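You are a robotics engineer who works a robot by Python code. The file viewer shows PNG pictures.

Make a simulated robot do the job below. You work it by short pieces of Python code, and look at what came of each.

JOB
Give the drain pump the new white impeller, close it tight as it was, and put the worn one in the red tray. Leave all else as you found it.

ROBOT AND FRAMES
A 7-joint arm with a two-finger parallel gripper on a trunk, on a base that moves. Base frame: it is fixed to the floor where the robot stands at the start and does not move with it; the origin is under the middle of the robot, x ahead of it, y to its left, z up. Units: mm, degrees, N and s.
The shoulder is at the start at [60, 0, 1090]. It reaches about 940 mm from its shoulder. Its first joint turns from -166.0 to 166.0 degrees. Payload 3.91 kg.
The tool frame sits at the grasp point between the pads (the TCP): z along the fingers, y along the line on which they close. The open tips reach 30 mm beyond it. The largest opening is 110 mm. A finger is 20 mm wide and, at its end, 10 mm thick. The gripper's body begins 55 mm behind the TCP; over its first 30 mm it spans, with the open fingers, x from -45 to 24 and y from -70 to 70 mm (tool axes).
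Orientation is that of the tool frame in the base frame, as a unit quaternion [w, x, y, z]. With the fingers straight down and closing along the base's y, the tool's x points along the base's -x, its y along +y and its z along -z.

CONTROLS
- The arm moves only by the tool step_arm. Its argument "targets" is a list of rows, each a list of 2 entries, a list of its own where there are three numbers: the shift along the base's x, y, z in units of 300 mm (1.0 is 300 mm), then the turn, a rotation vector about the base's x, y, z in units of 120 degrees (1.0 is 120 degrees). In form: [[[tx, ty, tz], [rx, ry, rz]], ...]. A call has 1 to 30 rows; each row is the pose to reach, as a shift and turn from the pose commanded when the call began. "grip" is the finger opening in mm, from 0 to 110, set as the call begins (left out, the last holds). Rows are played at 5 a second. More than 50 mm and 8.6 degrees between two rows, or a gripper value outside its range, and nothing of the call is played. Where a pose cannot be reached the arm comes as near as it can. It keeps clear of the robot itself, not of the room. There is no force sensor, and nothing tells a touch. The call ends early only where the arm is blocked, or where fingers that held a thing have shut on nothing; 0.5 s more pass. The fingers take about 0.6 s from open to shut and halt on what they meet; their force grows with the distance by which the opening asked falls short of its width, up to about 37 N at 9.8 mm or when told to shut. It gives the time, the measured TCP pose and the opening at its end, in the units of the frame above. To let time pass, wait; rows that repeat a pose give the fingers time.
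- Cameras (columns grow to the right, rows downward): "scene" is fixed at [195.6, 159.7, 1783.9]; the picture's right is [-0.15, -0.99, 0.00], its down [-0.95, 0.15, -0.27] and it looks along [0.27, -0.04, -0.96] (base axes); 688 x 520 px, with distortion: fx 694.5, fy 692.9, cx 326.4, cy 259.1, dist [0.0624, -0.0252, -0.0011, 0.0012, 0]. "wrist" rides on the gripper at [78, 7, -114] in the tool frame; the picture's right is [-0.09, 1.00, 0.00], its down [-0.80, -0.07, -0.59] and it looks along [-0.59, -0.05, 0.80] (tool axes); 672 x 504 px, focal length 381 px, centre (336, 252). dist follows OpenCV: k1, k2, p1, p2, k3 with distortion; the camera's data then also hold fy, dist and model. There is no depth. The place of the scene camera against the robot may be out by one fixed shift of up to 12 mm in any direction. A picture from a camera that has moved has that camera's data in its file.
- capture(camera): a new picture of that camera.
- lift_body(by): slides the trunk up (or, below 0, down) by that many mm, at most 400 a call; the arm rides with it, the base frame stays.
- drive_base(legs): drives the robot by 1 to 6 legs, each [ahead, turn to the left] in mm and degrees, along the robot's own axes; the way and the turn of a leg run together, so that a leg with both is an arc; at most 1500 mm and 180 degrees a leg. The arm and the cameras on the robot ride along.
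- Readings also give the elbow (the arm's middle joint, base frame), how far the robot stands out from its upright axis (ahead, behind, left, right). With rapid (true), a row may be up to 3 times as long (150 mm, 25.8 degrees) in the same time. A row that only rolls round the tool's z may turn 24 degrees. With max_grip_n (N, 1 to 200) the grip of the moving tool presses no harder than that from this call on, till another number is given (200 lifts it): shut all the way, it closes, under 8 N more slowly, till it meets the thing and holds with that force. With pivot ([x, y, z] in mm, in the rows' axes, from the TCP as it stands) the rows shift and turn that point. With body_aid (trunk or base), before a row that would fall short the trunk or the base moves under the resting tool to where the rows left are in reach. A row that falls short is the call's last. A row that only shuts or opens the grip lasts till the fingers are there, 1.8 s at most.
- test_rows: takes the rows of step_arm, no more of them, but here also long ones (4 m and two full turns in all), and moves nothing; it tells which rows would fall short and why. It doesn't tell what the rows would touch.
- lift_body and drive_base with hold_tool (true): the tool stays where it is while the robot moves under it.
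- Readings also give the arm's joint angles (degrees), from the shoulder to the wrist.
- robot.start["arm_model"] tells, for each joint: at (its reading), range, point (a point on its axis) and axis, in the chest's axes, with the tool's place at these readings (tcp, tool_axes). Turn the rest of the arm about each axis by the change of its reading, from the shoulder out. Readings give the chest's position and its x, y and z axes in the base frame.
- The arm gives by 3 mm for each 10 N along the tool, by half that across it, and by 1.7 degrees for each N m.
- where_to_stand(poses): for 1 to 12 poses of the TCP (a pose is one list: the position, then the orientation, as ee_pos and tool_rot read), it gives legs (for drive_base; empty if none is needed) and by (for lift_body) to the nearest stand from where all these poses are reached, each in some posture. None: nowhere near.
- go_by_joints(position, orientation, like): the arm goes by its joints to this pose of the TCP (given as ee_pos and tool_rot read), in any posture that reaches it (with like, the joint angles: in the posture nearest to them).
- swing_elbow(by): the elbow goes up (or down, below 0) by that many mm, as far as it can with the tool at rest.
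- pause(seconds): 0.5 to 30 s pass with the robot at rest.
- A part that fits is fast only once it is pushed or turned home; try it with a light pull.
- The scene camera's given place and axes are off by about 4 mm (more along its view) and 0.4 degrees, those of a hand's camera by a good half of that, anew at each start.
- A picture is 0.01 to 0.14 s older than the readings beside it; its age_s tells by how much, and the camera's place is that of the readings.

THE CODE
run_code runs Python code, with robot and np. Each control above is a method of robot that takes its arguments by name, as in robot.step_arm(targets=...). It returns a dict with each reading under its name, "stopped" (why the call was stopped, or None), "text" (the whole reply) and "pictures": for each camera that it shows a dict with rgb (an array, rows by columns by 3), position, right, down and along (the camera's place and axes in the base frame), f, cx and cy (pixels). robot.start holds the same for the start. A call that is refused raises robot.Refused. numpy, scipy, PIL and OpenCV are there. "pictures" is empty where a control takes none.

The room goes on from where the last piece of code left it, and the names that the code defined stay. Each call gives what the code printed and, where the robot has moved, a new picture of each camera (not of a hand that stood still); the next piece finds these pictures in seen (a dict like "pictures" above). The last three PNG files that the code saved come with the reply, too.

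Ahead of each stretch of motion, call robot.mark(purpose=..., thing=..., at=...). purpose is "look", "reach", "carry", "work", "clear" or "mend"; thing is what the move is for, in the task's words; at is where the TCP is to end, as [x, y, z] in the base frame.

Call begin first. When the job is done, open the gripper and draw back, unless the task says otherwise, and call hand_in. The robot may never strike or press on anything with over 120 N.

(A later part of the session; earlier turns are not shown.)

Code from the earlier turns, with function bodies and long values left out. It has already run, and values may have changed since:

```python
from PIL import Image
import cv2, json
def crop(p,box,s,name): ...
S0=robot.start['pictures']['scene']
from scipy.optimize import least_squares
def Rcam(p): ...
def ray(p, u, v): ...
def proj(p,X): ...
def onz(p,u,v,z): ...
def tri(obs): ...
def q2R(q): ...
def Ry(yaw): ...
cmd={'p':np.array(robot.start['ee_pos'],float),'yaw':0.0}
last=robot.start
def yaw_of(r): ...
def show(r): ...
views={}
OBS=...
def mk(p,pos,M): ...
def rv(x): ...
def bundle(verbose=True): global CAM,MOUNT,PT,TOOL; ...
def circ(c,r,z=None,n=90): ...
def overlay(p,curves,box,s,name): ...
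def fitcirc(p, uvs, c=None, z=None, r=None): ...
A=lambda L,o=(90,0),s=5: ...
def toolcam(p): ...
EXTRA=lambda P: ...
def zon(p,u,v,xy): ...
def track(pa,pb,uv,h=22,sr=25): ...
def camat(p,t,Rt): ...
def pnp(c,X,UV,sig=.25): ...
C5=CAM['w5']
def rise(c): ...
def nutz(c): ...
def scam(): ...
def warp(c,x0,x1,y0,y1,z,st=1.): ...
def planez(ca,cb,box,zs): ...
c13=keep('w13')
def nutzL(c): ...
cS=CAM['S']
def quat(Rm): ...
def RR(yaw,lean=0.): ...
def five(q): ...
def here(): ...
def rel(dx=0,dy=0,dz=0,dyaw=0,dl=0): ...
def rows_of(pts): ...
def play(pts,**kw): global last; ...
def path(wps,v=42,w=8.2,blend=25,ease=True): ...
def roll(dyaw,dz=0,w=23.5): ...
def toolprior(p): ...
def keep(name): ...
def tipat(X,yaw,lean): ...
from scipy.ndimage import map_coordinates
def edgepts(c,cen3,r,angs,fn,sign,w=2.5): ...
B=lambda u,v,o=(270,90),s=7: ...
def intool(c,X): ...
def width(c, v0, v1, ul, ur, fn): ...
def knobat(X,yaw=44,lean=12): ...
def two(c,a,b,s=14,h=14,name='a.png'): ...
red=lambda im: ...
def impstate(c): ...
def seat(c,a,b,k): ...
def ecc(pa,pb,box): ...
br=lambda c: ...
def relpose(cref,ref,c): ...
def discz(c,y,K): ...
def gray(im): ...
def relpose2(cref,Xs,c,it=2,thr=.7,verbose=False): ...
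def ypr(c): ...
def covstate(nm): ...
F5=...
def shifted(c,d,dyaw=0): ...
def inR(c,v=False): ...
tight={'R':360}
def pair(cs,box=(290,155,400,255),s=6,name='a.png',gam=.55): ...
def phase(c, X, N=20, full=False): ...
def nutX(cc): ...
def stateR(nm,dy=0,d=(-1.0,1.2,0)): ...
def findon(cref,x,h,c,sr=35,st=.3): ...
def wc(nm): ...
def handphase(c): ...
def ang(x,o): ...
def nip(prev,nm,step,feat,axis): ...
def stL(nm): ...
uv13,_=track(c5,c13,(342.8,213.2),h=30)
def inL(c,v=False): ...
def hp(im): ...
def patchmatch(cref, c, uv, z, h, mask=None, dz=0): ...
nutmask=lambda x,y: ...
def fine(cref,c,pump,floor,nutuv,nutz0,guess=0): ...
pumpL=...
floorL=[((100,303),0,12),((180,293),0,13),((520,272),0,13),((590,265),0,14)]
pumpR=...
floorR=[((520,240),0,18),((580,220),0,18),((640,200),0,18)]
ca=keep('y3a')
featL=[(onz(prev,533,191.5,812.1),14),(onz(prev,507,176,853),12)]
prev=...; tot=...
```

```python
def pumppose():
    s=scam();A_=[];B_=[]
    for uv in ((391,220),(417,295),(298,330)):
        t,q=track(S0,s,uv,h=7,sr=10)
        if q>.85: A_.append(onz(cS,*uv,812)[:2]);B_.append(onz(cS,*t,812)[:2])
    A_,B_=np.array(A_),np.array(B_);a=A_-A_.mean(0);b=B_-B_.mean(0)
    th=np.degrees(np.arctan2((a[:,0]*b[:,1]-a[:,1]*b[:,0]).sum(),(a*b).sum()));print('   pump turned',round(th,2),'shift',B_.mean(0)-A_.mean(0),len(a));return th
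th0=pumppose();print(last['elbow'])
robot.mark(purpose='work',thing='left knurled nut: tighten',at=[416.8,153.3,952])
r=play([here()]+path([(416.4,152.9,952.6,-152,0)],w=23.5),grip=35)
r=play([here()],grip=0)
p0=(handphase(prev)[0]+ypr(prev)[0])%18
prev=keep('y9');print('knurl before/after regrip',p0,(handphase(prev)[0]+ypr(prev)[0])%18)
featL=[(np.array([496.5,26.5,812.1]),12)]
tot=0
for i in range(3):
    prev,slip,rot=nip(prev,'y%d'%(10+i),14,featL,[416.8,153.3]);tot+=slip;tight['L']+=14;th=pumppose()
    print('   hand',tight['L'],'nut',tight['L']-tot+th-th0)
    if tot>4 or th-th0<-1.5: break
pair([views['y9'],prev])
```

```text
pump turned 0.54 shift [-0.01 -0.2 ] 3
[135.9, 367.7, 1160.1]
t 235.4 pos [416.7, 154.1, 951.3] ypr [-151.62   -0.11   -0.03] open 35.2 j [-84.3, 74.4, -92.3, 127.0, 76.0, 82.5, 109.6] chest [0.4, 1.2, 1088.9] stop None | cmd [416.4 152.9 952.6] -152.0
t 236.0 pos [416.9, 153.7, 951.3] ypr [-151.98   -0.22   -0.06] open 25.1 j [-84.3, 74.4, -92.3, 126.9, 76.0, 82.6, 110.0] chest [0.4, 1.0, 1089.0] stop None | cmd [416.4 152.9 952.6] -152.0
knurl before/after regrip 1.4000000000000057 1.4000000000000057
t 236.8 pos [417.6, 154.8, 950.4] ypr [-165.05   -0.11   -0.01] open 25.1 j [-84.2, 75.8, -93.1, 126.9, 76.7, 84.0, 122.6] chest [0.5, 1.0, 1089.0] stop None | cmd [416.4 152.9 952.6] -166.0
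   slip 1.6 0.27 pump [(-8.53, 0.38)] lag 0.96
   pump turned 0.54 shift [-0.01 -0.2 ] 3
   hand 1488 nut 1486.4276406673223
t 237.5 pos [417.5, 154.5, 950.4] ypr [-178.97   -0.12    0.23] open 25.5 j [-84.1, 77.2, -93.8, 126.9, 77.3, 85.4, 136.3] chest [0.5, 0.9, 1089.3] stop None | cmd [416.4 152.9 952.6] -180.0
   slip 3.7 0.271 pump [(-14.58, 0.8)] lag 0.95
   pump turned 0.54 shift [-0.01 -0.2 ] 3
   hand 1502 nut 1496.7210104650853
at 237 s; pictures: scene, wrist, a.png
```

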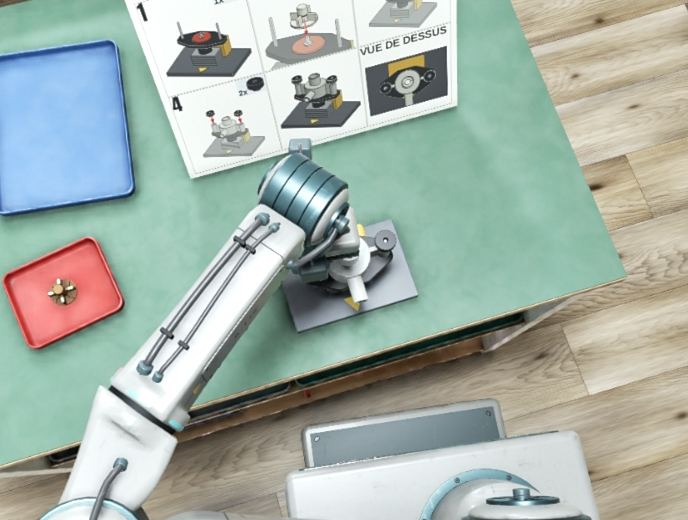

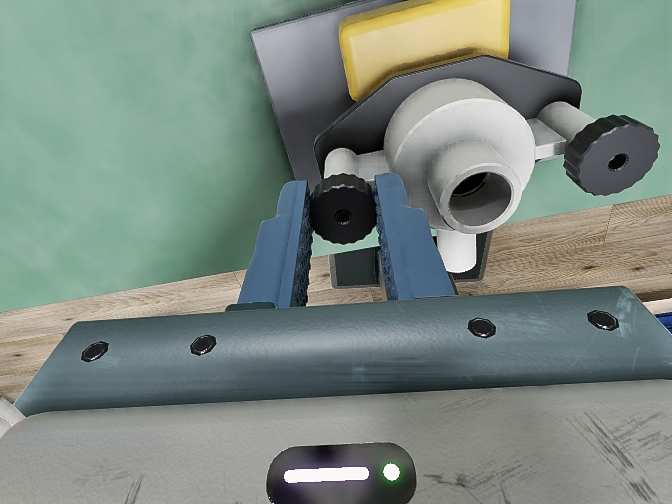

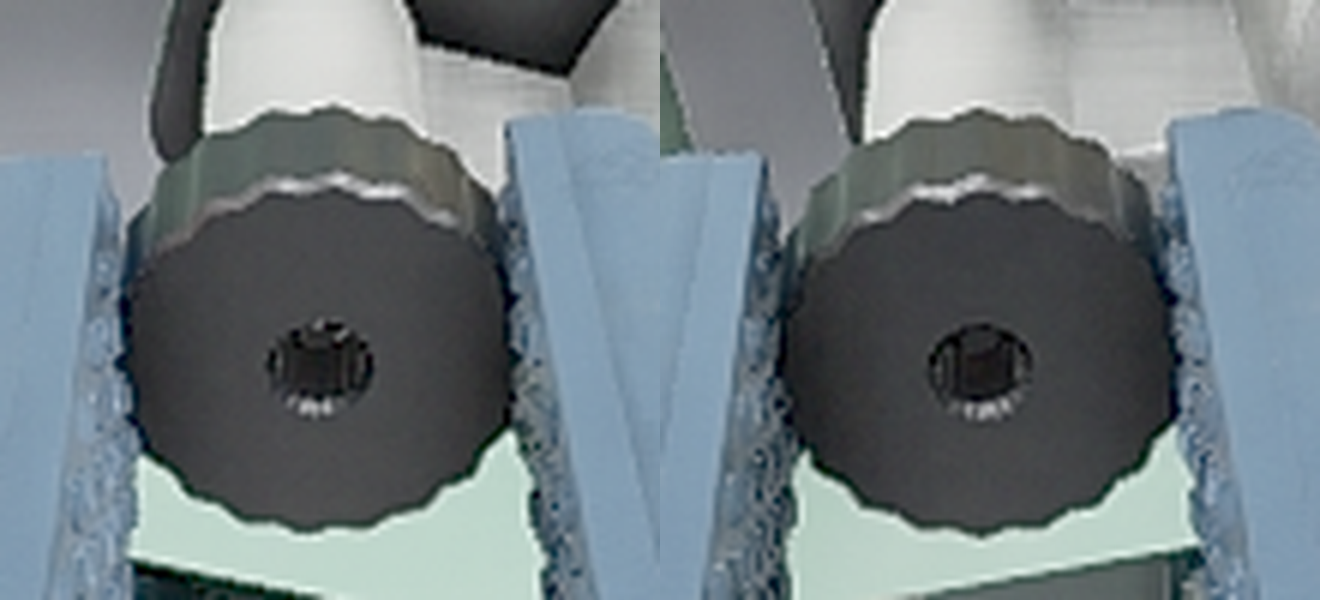

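```python
inL(prev);print(fine(c13,prev,pumpL,floorL,uv13,933.2,0)[1:])
robot.mark(purpose='clear',thing='left knurled nut',at=[405,175,1110])
r=play([here()],grip=38)
P=path([rel(dz=55),rel(-10,22,158,15)],v=38)
print(robot.test_rows(targets=rows_of(P))['text'])
r=play(P)
cf=keep('final');sc=scam();pumppose()
for nm,uv in dict(red=(95,240),red2=(32,343),blue=(115,44),blue2=(130,192),sheet=(300,100),sheet2=(195,172)).items(): print(nm,track(S0,sc,uv,h=10,sr=6)[0]-uv)
o=Image.new('RGB',(1320,560))
for i,c in enumerate((S0,sc)): o.paste(Image.fromarray(c['rgb']).crop((265,200,430,340)).resize((660,560),Image.LANCZOS),(660*i,0))
o.save('a.png');crop(cf,(250,0,600,200),4,'b.png')
```

```text
tool [416.98 153.78 951.32] [-178.9    -0.05    0.29] uv [342.6 217. ] on axis [415.7  153.91 933.38] above tight 0.18 phase (0.274, 15.8)
(np.float64(0.12000153782764755), 6, 1, np.float64(0.7028129998026316))
t 238.0 pos [417.4, 154.8, 950.2] ypr [179.89  -0.11   0.11] open 38.5 j [-84.1, 77.3, -93.8, 126.9, 77.4, 85.5, 137.4] chest [0.4, 1.1, 1089.3] stop None | cmd [416.4 152.9 952.6] -180.0
every row is in reach
t 239.7 pos [404.2, 174.9, 1108.6] ypr [-164.94    0.1     0.13] open 38.5 j [-89.6, 65.2, -110.6, 116.9, 58.6, 95.3, 131.6] chest [0.5, 1.2, 1089.3] stop None | cmd [ 406.4  174.9 1110.6] -165.0
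   pump turned 0.54 shift [-0.01 -0.2 ] 3
red [0. 0.]
red2 [0. 0.]
blue [0. 0.]
blue2 [0. 0.]
sheet [ 0.2 -0.2]
sheet2 [-0.4 -0.4]
at 240 s; pictures: scene, wrist, a.png, b.png
```

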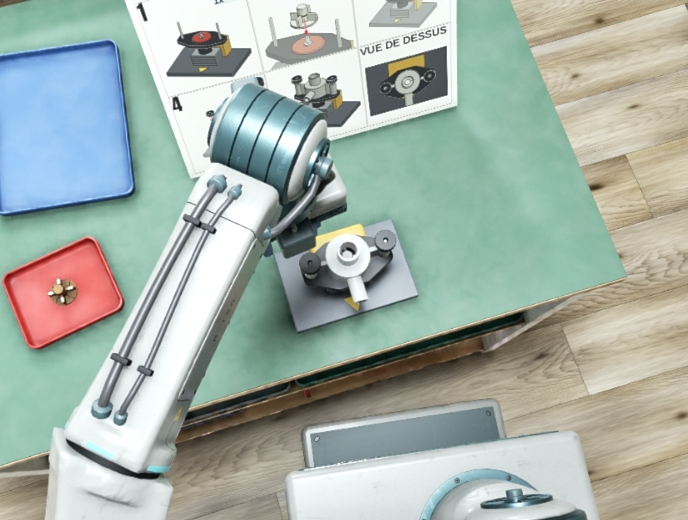

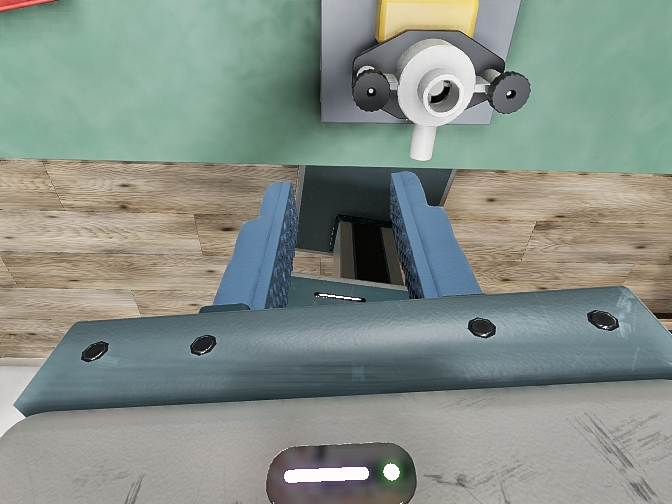

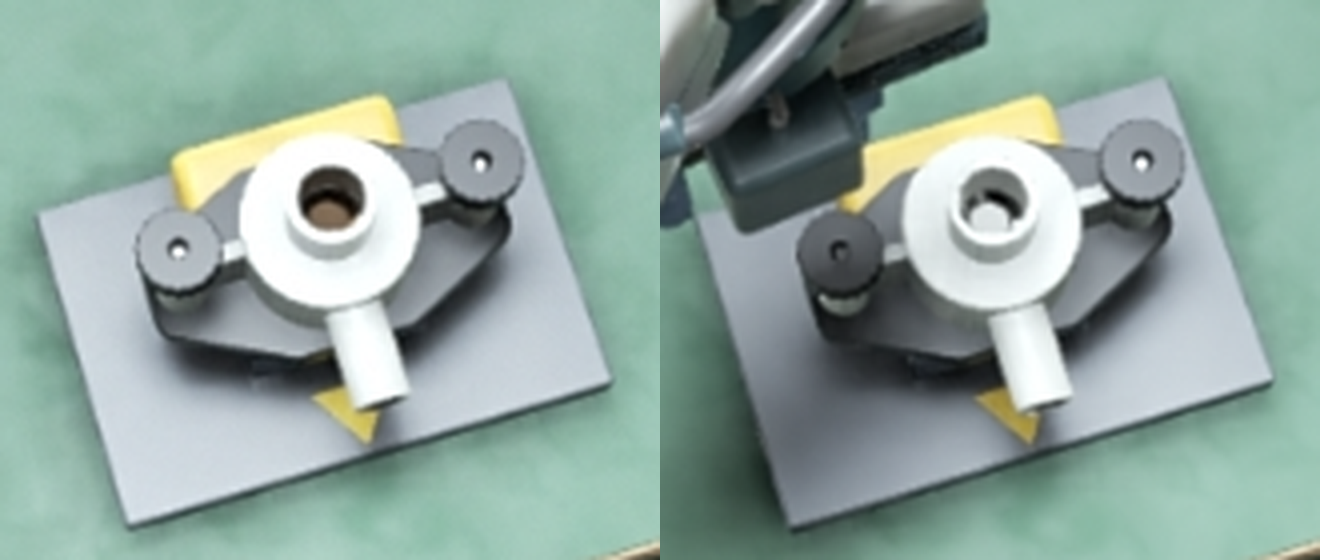

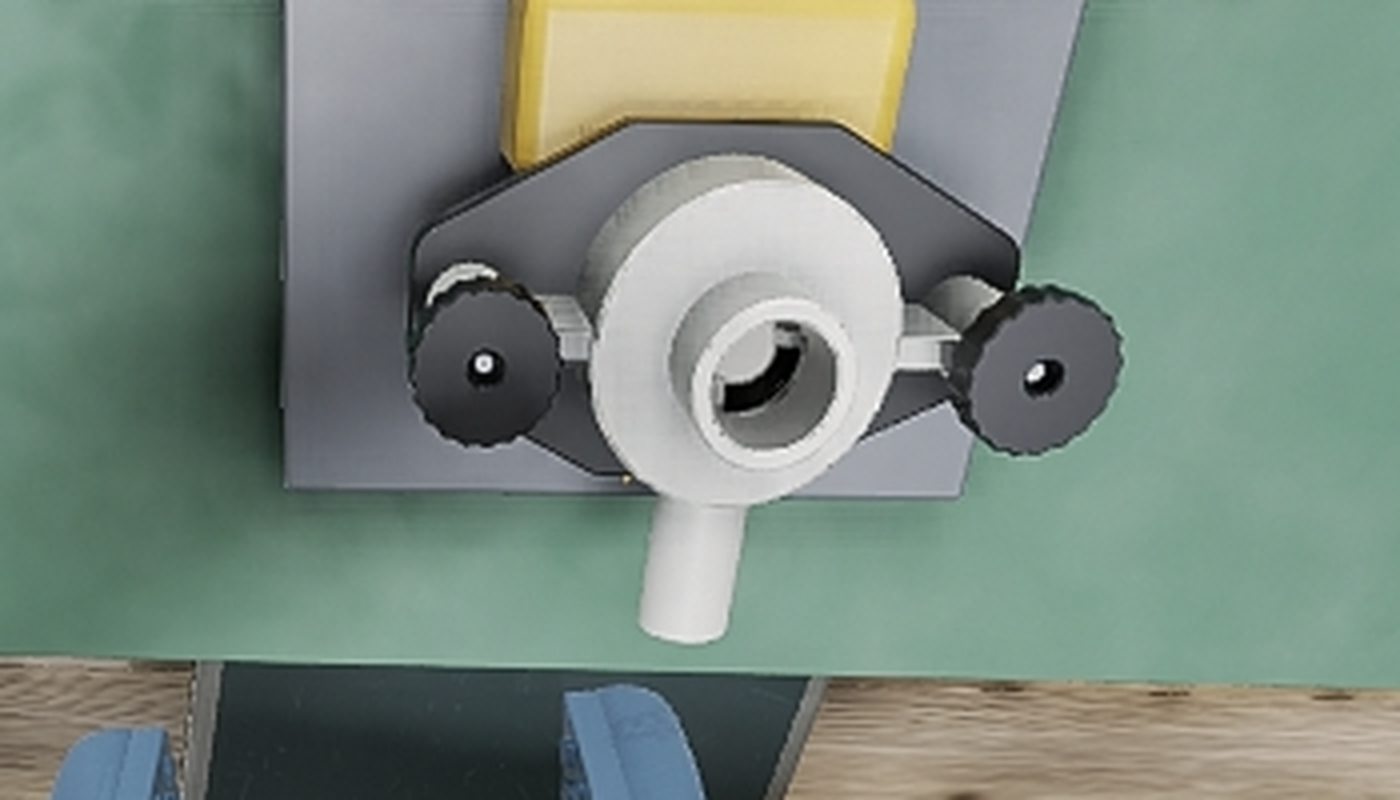

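Request:
hand_in()

```text
Handed in.
```

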